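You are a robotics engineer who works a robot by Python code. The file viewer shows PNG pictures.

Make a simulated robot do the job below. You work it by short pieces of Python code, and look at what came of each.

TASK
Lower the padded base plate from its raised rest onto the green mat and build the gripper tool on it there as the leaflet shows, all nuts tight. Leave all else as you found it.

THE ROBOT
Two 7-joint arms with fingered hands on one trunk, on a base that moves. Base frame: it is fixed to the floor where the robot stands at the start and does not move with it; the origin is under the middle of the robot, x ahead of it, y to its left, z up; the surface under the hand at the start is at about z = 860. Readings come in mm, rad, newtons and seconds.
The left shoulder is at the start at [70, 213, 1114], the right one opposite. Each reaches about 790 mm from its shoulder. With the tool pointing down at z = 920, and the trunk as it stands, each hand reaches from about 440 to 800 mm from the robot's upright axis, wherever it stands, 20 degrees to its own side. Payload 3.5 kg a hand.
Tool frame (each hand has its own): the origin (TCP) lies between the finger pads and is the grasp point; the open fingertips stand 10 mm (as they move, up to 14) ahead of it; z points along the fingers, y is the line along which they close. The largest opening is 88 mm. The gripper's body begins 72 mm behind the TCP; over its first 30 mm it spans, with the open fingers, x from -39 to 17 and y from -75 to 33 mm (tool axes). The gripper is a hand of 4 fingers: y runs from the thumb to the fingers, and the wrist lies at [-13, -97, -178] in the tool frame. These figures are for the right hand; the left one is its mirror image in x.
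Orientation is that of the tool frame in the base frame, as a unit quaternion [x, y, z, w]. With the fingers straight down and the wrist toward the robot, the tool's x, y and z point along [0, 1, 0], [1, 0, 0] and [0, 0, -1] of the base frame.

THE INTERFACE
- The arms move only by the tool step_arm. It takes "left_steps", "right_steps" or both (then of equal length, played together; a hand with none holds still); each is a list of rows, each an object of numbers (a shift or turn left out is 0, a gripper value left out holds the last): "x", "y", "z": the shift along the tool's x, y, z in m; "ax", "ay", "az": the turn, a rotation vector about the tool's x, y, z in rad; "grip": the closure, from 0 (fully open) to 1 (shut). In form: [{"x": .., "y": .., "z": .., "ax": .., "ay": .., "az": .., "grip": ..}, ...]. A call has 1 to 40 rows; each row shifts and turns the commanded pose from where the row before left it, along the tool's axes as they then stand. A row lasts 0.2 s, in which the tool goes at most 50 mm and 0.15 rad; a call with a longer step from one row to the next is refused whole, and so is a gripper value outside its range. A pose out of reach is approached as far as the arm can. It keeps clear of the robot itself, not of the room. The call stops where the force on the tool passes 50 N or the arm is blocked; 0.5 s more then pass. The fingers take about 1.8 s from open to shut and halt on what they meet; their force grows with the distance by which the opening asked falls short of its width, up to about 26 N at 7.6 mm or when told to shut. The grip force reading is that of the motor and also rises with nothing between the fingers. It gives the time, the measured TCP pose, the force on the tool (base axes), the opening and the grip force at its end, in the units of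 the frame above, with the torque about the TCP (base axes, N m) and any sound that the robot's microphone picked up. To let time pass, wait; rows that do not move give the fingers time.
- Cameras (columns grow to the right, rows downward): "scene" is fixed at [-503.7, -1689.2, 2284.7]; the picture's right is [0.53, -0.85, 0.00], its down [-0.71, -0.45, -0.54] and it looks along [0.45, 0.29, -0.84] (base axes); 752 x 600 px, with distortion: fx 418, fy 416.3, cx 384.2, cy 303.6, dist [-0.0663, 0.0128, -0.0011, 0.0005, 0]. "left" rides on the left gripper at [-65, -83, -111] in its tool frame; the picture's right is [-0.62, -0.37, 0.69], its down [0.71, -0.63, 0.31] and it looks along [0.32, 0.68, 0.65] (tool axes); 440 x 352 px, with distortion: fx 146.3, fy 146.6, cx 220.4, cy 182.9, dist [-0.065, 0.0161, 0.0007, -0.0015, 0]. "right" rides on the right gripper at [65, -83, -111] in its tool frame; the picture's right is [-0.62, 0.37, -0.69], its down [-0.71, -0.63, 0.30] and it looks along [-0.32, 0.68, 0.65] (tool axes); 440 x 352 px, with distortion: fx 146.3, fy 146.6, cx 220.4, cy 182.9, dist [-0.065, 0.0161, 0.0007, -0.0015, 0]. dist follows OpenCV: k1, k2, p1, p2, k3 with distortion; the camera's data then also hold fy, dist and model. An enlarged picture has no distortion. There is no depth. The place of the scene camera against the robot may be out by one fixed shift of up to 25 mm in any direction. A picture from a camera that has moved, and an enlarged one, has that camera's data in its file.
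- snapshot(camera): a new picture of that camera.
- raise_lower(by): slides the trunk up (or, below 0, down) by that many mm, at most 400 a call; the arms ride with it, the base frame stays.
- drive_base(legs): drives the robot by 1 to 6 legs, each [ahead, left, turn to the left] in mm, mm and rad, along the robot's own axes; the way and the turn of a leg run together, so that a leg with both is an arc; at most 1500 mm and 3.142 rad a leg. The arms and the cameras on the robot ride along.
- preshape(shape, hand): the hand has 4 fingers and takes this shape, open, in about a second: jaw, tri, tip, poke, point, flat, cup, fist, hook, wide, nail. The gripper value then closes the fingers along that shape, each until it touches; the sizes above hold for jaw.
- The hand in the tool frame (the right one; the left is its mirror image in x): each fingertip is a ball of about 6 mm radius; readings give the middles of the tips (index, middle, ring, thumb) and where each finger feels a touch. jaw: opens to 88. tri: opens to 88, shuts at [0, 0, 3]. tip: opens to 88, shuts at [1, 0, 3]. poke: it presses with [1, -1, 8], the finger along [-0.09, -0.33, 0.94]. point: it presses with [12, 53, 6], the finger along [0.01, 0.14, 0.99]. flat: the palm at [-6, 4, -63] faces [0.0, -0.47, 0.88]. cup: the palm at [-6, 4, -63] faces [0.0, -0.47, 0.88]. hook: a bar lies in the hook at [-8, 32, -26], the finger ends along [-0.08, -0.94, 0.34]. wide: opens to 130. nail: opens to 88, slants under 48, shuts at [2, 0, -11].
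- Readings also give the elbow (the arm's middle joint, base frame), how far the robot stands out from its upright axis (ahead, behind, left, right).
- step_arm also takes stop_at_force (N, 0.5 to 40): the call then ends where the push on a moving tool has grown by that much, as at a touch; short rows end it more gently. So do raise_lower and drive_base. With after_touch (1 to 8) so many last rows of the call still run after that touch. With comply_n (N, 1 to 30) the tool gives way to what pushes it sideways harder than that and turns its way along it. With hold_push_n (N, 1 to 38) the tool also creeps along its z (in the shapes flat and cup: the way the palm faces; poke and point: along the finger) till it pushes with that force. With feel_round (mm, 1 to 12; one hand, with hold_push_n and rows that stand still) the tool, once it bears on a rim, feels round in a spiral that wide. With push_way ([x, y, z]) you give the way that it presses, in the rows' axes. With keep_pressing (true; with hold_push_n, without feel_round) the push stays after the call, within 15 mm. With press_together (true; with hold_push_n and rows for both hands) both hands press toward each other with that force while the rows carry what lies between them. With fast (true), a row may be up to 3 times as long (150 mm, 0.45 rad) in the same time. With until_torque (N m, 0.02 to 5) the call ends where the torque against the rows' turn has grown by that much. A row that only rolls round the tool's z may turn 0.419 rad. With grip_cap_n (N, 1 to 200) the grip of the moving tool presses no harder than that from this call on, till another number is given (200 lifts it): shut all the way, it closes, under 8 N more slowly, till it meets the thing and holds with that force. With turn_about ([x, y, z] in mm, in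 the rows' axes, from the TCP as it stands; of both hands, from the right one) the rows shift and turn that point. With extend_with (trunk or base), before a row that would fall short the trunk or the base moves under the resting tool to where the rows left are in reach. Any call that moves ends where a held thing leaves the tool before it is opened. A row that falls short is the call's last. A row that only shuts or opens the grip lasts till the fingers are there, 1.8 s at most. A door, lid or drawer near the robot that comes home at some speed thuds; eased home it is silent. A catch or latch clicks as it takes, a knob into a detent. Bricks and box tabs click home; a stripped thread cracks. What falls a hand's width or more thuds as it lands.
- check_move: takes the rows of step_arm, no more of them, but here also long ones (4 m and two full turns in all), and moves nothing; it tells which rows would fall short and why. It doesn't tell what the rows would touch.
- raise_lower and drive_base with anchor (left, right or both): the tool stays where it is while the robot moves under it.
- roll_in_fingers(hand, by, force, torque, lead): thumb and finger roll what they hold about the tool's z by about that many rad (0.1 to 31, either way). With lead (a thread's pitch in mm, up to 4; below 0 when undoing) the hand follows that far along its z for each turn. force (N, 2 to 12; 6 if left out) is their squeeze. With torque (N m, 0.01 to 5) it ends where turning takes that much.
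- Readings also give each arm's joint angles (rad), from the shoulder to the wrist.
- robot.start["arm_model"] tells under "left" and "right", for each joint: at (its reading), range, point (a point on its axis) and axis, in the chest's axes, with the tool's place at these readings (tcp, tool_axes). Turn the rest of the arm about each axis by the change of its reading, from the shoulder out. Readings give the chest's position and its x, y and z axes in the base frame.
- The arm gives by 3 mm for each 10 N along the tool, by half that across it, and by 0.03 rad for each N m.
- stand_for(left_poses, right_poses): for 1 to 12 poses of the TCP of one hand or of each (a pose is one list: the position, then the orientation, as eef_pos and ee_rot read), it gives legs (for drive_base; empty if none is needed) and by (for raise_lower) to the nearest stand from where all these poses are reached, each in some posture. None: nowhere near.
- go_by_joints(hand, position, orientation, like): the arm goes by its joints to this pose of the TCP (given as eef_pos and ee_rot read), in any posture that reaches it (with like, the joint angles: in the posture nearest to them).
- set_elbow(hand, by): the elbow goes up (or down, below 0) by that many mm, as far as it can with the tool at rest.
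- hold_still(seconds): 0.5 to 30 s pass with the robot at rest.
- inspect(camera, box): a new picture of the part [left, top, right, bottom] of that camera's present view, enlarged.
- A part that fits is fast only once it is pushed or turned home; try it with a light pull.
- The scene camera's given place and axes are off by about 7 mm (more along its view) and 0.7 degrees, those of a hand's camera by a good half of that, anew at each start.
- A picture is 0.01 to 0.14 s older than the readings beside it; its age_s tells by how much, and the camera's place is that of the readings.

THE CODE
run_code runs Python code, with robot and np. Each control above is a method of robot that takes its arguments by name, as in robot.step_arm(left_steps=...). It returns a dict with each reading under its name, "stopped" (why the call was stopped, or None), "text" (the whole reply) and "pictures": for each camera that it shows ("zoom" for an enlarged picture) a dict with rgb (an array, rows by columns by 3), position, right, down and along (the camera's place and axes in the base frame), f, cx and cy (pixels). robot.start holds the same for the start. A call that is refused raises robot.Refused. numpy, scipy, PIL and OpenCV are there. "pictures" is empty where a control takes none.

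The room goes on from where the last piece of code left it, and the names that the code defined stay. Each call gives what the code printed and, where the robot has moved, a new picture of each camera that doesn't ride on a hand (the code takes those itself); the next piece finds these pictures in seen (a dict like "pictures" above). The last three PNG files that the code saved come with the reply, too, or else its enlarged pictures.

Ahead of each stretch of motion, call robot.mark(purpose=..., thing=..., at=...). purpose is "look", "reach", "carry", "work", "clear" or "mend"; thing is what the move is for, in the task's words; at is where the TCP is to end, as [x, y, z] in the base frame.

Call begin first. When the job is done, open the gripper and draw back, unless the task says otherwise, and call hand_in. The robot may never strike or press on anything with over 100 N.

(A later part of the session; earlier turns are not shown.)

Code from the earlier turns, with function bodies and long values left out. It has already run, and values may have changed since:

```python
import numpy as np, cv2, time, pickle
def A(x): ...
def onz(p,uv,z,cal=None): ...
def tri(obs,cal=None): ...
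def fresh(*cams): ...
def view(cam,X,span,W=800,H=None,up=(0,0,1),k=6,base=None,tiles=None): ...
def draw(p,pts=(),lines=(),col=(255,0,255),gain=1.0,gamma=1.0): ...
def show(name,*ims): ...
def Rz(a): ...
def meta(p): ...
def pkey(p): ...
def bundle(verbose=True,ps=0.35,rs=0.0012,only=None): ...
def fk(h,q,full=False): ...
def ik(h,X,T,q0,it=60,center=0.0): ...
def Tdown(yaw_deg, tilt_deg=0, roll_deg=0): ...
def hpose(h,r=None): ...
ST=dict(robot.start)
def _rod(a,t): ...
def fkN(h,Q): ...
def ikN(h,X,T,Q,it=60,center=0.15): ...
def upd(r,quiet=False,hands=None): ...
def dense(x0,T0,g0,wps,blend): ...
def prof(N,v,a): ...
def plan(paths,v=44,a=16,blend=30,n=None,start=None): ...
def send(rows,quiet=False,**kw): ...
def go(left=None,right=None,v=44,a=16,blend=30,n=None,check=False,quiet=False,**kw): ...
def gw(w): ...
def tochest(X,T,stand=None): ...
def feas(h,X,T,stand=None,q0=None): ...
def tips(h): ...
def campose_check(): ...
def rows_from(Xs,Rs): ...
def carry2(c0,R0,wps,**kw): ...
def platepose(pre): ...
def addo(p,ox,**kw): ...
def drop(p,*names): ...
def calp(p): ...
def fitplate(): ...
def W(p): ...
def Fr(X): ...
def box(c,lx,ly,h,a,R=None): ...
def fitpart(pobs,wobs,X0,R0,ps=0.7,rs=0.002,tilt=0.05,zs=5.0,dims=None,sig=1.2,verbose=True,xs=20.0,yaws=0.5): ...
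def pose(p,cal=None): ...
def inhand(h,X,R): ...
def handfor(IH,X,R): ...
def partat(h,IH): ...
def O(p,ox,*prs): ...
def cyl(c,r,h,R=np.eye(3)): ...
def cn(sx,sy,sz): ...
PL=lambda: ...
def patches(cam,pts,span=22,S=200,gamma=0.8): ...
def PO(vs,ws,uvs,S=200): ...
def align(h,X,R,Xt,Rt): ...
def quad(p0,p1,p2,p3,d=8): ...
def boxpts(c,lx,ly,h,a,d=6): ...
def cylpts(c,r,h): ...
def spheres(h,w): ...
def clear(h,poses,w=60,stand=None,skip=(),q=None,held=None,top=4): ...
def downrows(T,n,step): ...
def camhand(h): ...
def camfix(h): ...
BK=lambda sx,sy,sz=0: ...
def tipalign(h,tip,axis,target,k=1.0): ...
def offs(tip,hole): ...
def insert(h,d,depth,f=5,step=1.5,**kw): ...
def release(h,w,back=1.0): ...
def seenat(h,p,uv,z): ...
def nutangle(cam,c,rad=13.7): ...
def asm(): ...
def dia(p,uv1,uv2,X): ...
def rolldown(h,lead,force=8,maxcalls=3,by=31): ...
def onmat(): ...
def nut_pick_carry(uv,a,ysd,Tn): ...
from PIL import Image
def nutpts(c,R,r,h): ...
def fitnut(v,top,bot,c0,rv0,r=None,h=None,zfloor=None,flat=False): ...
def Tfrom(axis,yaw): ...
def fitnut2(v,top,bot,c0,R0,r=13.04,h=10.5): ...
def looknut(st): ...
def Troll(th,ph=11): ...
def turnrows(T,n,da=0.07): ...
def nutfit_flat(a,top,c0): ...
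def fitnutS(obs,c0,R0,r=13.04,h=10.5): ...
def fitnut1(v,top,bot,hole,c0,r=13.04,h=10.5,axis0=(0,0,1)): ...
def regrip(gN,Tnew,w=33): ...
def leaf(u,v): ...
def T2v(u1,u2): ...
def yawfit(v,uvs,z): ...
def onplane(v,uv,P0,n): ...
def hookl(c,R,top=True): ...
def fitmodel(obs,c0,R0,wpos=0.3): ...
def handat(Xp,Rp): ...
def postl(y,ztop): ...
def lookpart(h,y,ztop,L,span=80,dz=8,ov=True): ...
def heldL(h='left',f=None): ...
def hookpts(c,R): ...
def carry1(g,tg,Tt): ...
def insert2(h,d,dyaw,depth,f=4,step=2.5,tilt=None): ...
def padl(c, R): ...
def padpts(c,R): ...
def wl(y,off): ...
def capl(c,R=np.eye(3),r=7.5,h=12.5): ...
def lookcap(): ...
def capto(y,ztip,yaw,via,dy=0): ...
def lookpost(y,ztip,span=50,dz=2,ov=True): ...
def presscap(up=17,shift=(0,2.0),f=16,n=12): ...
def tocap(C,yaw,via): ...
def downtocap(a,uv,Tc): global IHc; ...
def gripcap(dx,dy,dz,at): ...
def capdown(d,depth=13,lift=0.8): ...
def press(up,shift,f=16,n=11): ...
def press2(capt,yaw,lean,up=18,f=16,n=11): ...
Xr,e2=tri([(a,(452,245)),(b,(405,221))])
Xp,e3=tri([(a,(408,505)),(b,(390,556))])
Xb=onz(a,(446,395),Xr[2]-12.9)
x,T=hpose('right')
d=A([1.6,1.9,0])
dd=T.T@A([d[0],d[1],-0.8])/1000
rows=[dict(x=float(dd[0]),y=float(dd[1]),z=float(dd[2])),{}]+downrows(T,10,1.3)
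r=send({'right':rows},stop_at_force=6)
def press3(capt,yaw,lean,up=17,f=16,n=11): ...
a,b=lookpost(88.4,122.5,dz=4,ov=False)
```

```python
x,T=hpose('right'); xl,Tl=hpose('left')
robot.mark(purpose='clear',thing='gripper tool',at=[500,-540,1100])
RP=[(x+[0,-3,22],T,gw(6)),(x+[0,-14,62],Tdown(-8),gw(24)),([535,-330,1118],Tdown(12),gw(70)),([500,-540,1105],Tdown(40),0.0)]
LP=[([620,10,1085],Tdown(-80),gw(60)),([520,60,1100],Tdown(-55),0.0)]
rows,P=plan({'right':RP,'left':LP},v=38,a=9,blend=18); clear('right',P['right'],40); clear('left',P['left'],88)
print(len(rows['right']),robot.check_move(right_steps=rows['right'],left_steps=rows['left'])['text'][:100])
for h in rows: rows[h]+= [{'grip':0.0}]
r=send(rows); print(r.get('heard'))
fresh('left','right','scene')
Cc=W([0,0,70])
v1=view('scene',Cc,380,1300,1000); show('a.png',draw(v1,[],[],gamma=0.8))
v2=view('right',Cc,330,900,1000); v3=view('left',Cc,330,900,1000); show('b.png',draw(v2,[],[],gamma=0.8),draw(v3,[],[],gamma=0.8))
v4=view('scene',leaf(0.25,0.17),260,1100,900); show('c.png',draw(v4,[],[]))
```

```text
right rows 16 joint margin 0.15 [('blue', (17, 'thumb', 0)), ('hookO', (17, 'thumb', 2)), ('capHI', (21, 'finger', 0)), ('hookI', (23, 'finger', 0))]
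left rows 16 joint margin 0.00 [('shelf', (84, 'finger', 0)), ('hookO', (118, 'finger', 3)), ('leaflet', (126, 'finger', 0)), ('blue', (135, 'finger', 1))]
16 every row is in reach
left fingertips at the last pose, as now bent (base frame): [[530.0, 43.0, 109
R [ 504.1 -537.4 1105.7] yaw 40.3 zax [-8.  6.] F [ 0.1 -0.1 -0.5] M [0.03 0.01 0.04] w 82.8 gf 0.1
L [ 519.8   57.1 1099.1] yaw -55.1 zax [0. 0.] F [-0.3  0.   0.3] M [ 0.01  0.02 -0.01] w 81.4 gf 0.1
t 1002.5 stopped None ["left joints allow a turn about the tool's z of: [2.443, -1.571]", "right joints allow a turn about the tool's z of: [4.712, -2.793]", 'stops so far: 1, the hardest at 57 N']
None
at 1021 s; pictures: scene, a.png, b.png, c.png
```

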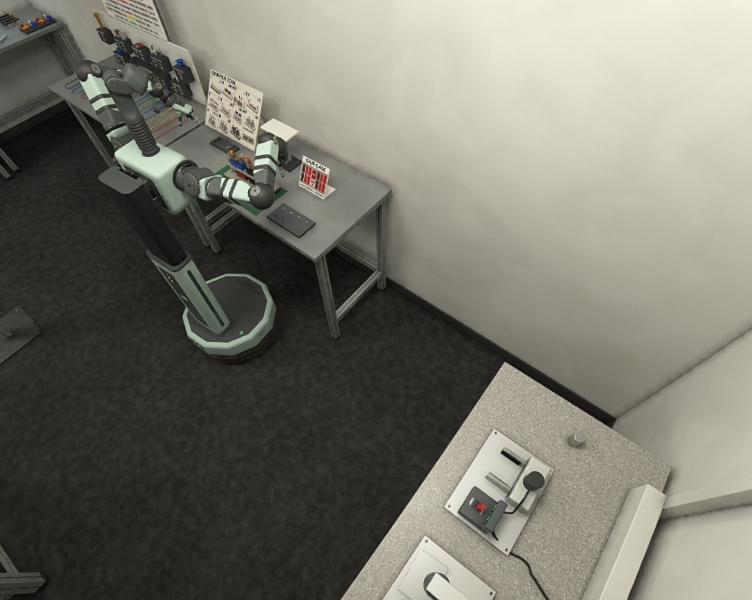

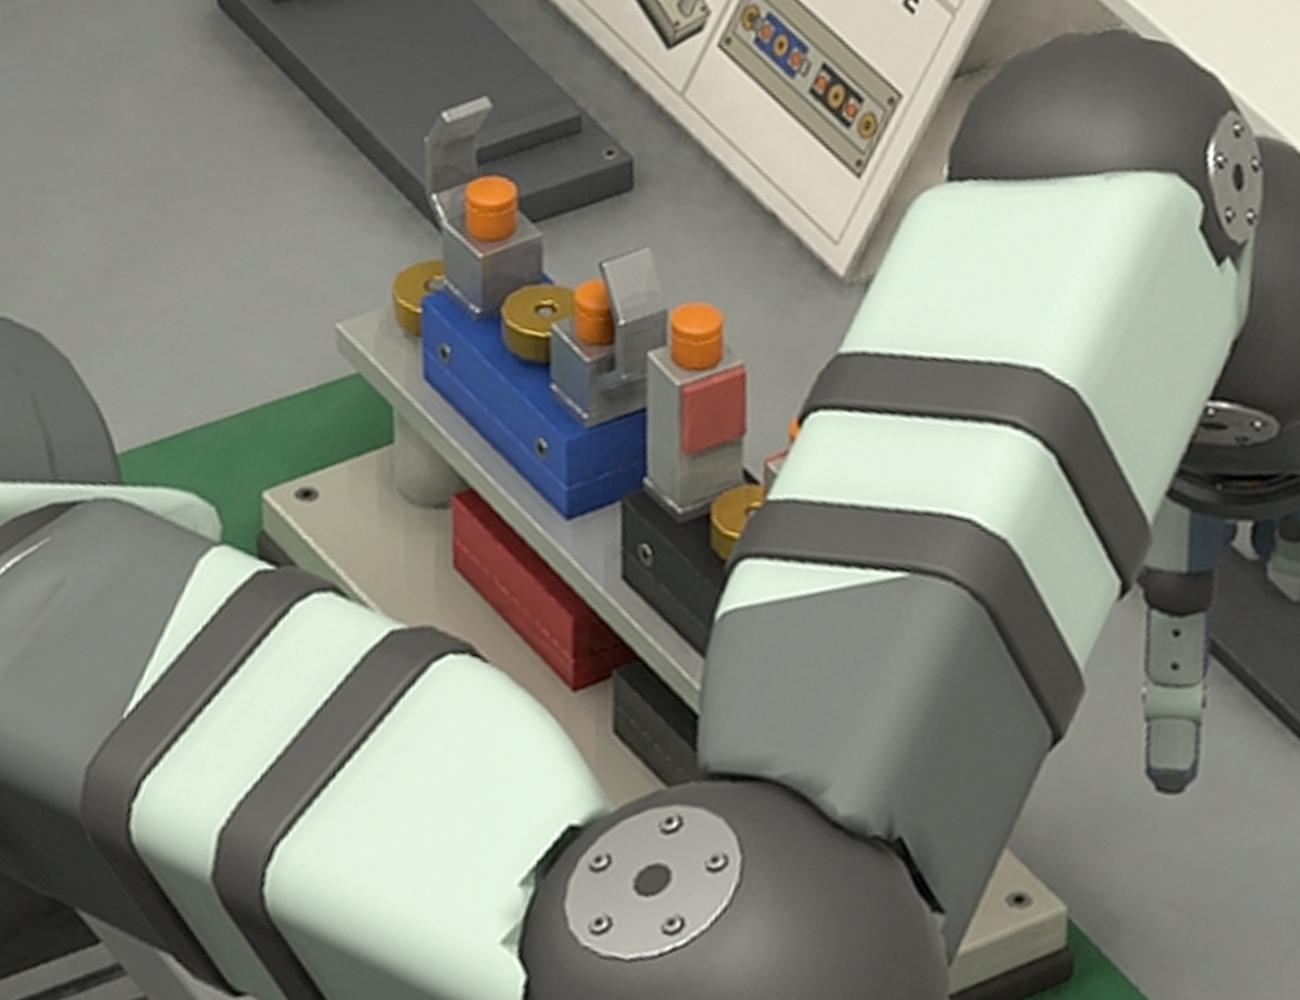

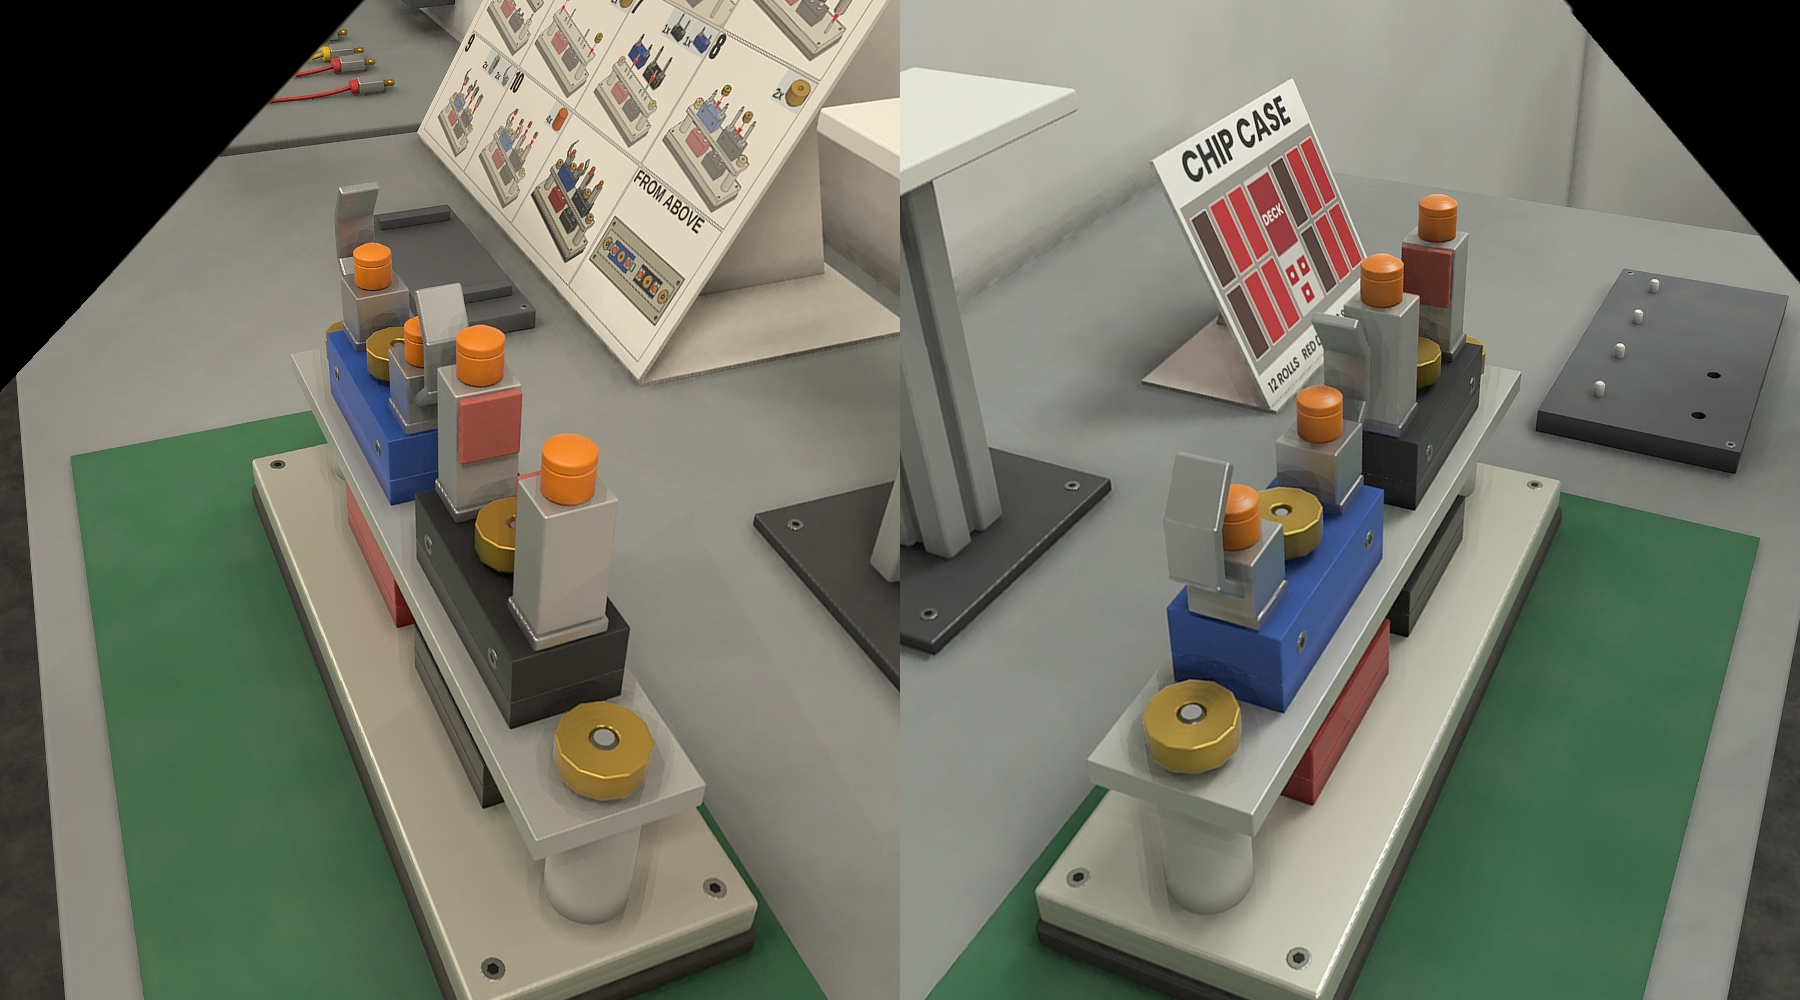

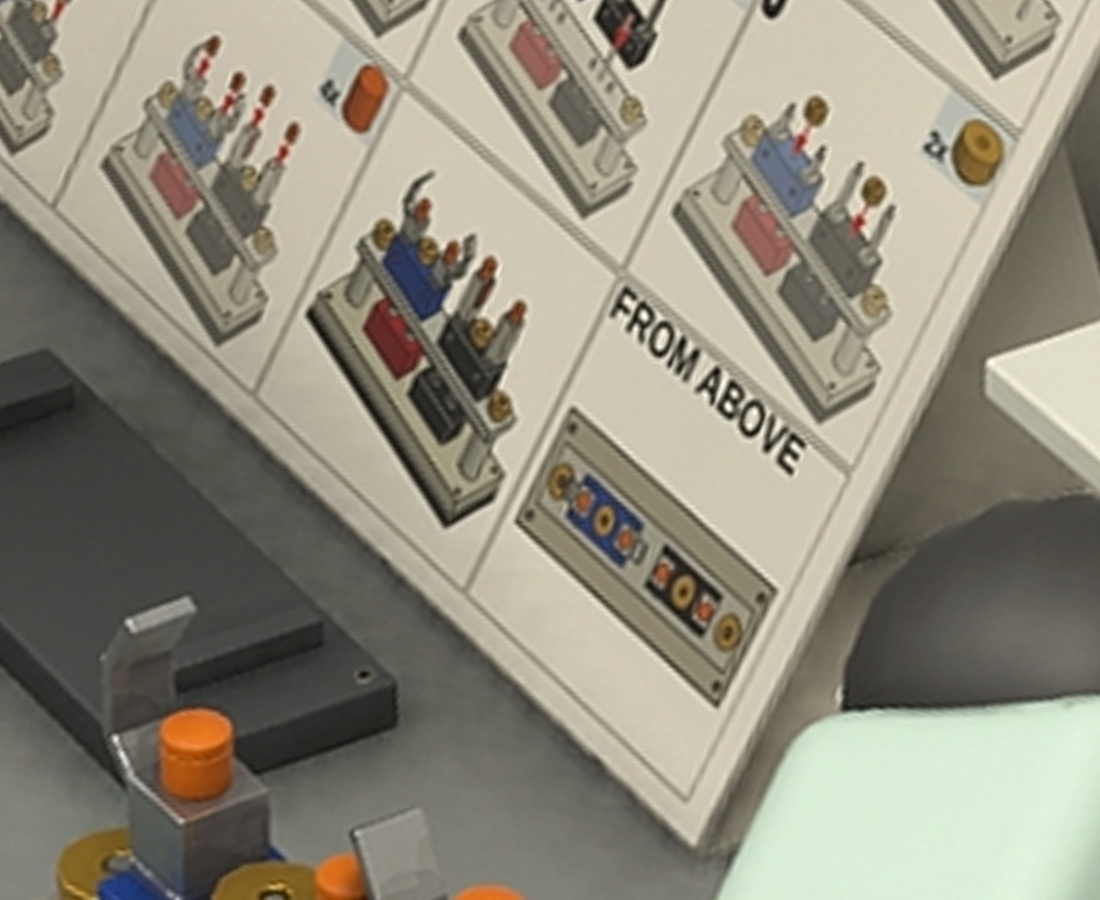

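```python
r=robot.hold_still(seconds=2); print(r.get('heard'),r['right_grip_width'],r['left_grip_width'],r['right_ft_force'],r['left_ft_force'])
s0=robot.start['pictures']['scene']['rgb'].astype('f4'); s1=robot.snapshot(camera='scene')['pictures']['scene']['rgb'].astype('f4')
k=s0.mean()/s1.mean(); df=np.abs(cv2.GaussianBlur(s0,(3,3),0)-cv2.GaussianBlur(s1*k,(3,3),0)).max(2)
up_=lambda im:cv2.resize(np.clip(im,0,255).astype('u1')[20:300,40:420],None,fx=2.3,fy=2.3,interpolation=cv2.INTER_CUBIC)
Image.fromarray(np.hstack([up_(s0),up_(s1)])).save('a.png')
Image.fromarray(cv2.resize(np.clip(df*4,0,255).astype('u1'),None,fx=1.6,fy=1.6)).save('b.png')
fresh('left','right')
v1=view('right',W([40,-150,-25]),110,800,700); v2=view('left',W([40,150,-25]),110,800,700)
show('c.png',draw(v1,[],[],gamma=0.7),draw(v2,[],[],gamma=0.7)); onmat()
```

```text
None 83.1 81.4 [0.2, 0.1, 0.7] [-0.9, 1.0, 0.2]
pad corners in mat frame (half size 105 x 200) [[82.0, 131.0], [89.0, -167.0], [-18.0, 128.0], [-11.0, -170.0]]
at 1028 s; pictures: scene, a.png, b.png, c.png
```

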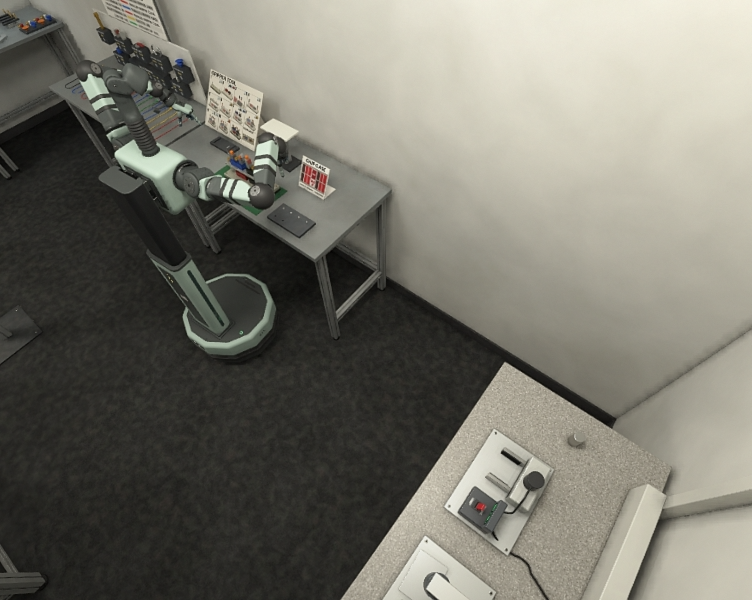

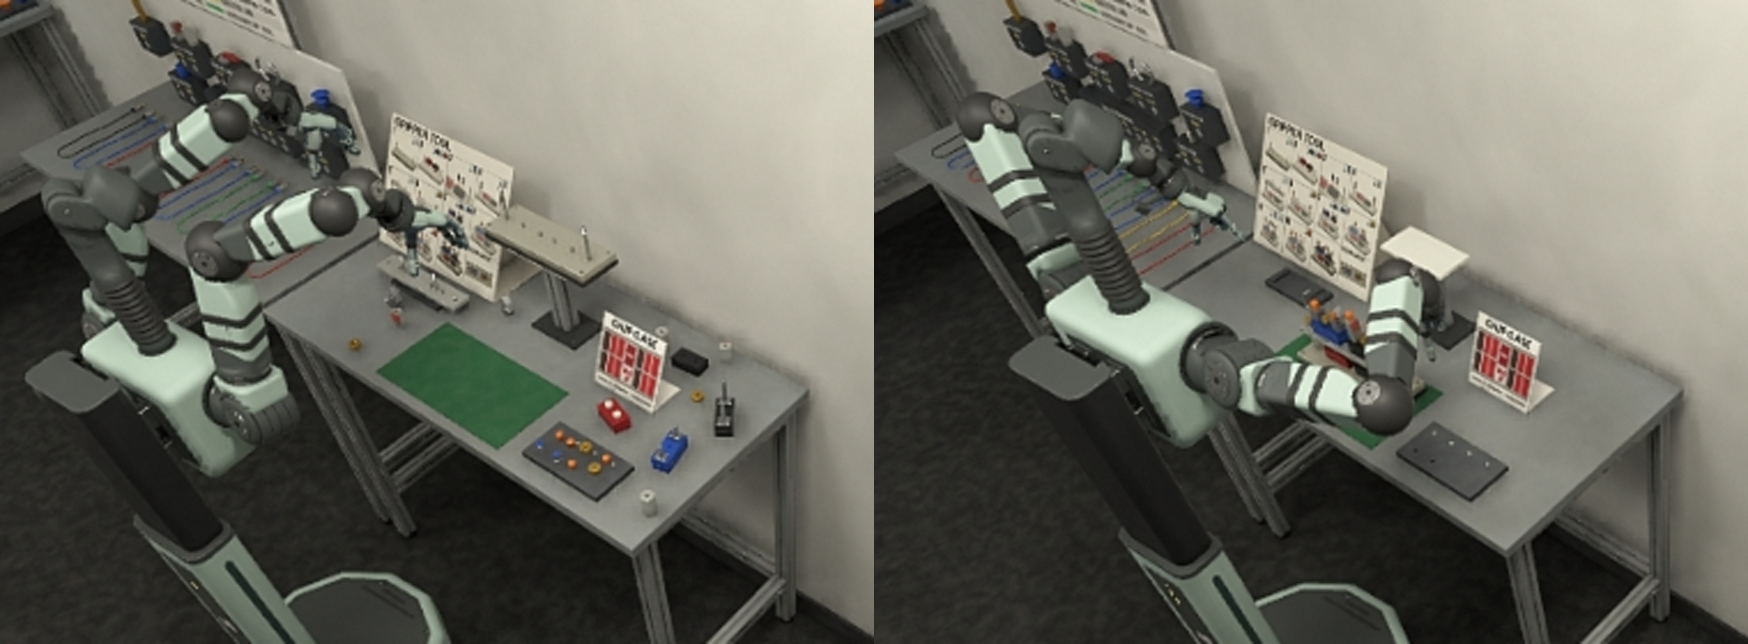

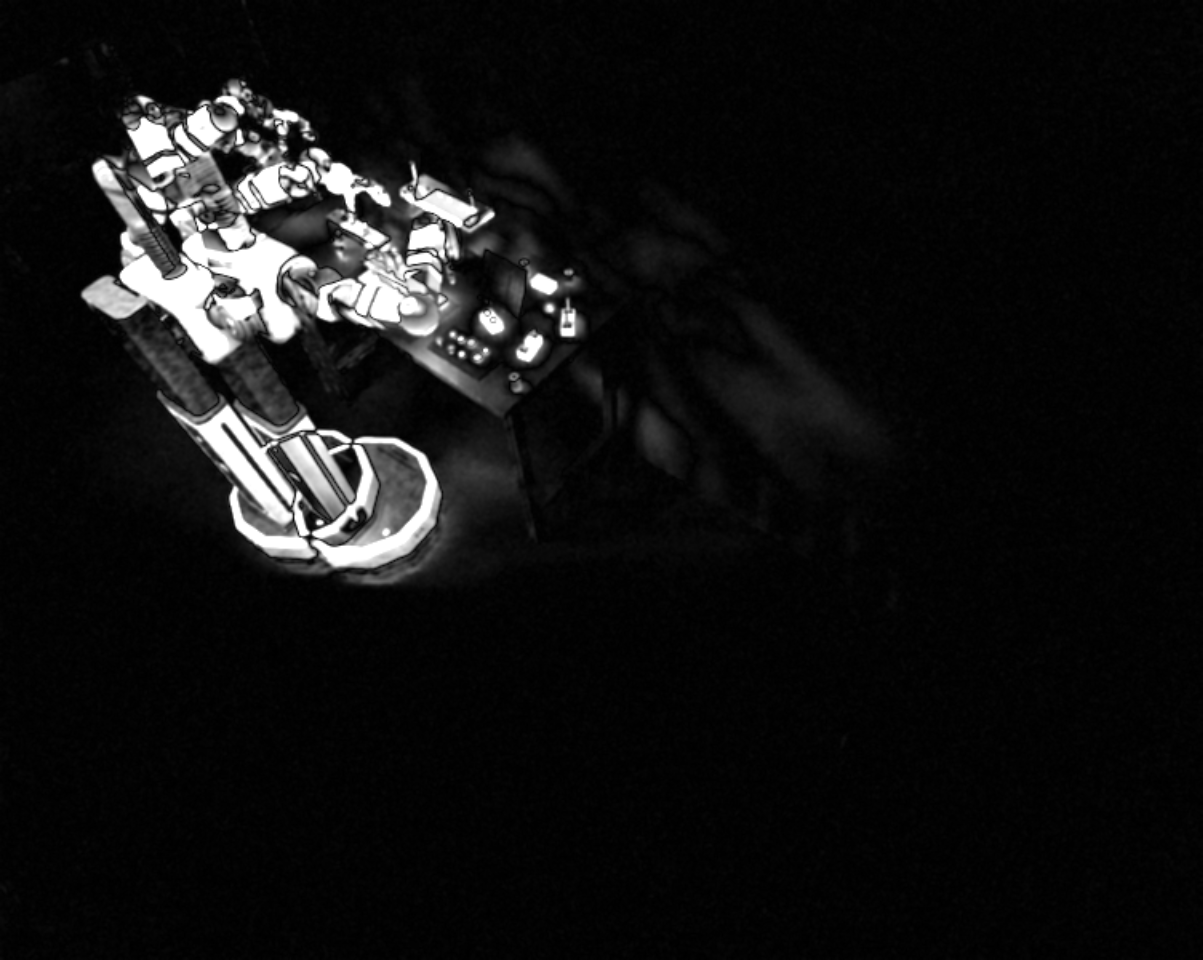

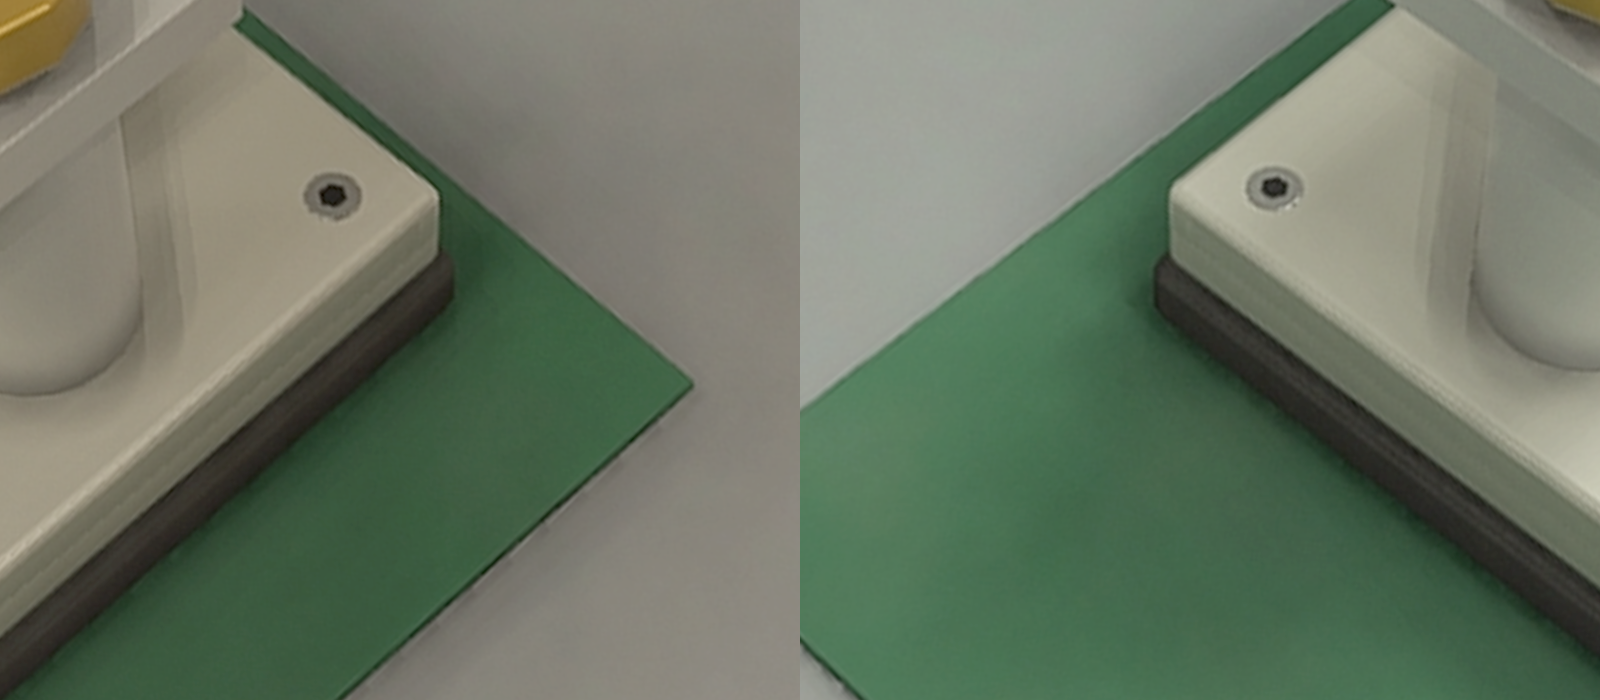

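```python
r = robot.snapshot(camera="scene")
from PIL import Image
p = r["pictures"]["scene"]
Image.fromarray(np.asarray(p["rgb"]).astype(np.uint8)).resize((1504,1200), Image.LANCZOS).save("final_scene.png")
print(r["text"][:1500])
for cam in ("left","right"):
    q = robot.snapshot(camera=cam)["pictures"][cam]
    Image.fromarray(np.asarray(q["rgb"]).astype(np.uint8)).resize((1100,880), Image.LANCZOS).save(f"final_{cam}.png")
```

```text
taken
at 1032 s; pictures: final_scene.png, final_left.png, final_right.png
```

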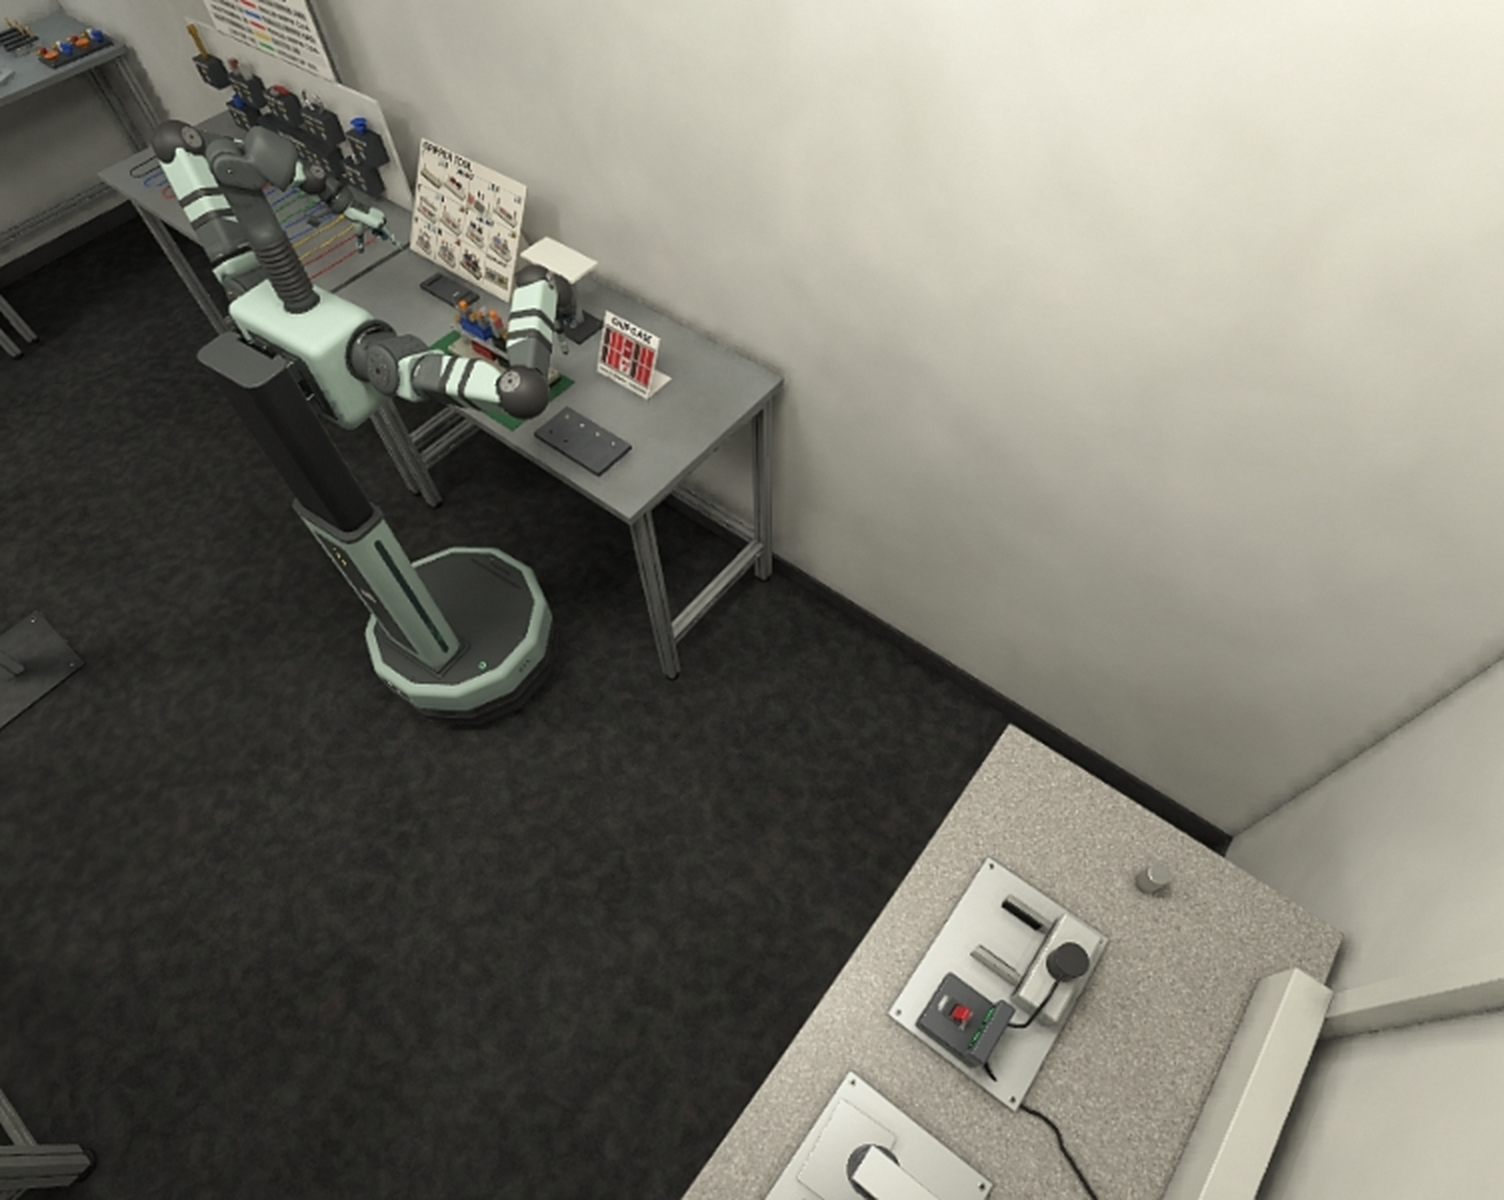

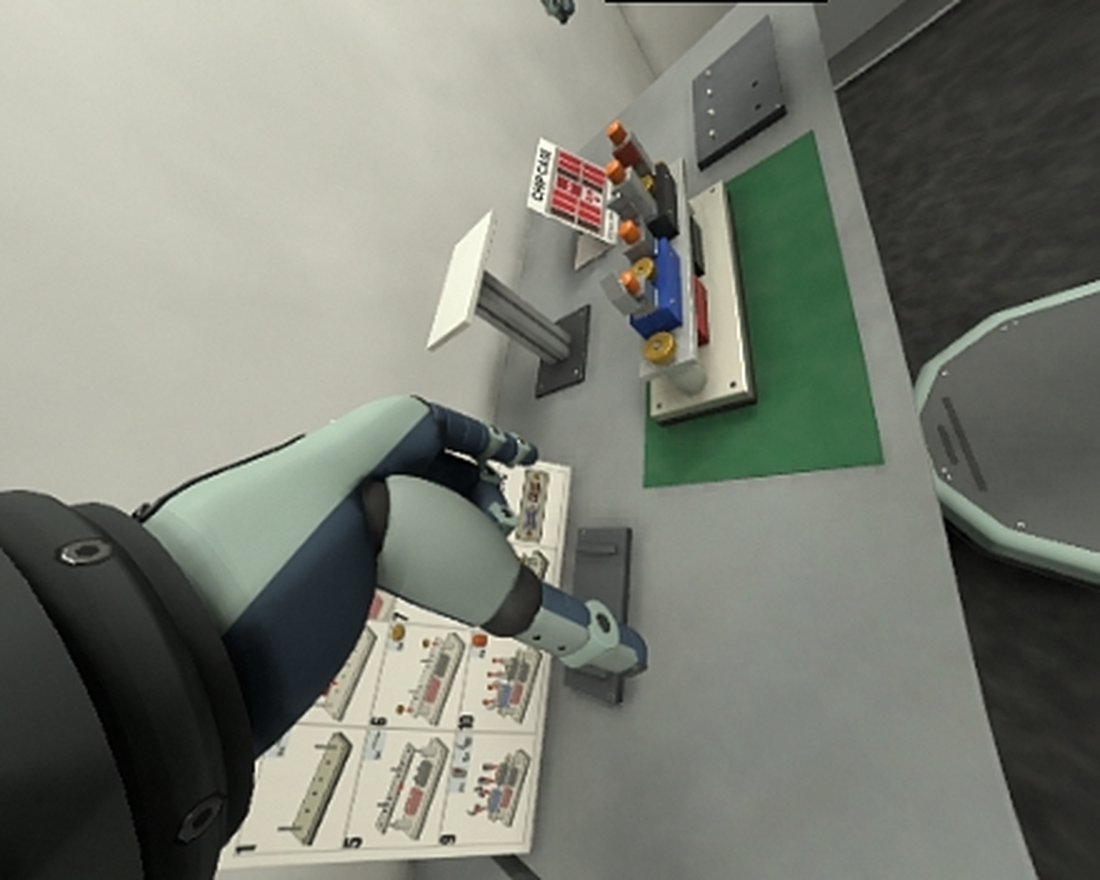

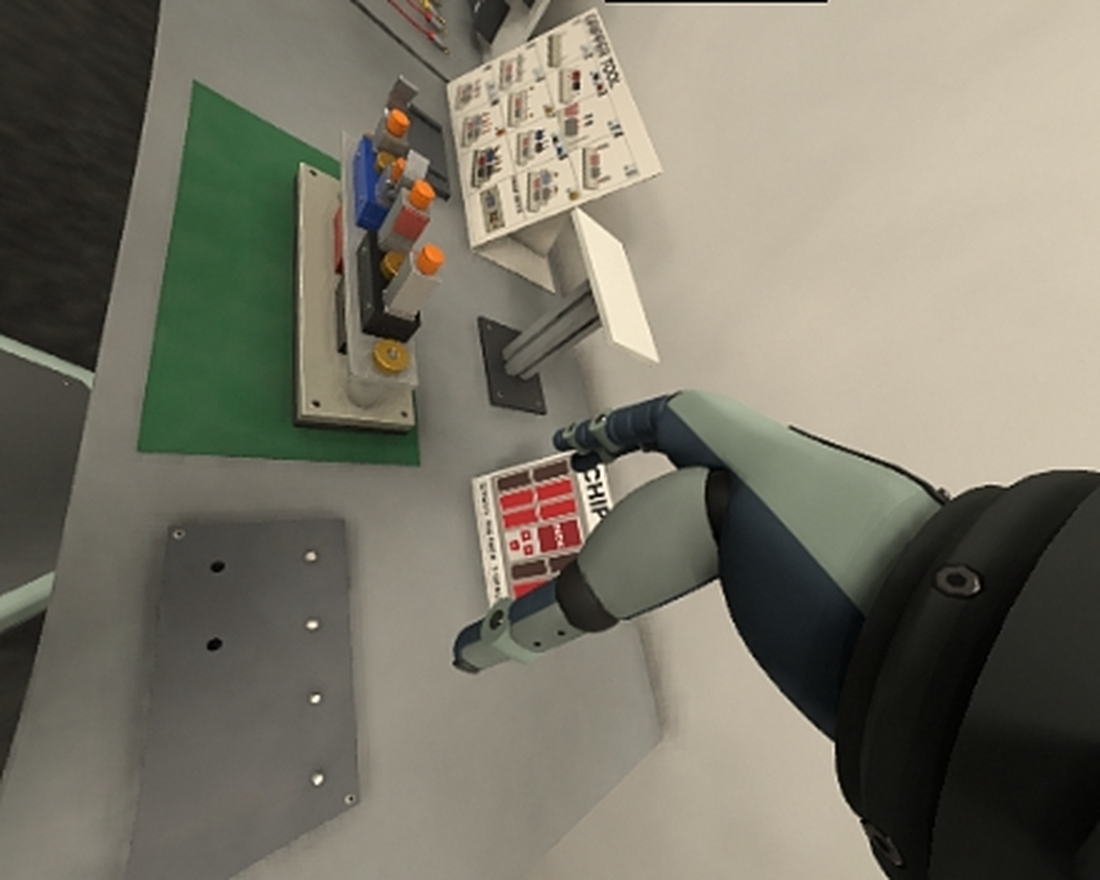

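Request:
hand_in()

```text
Handed in.
```

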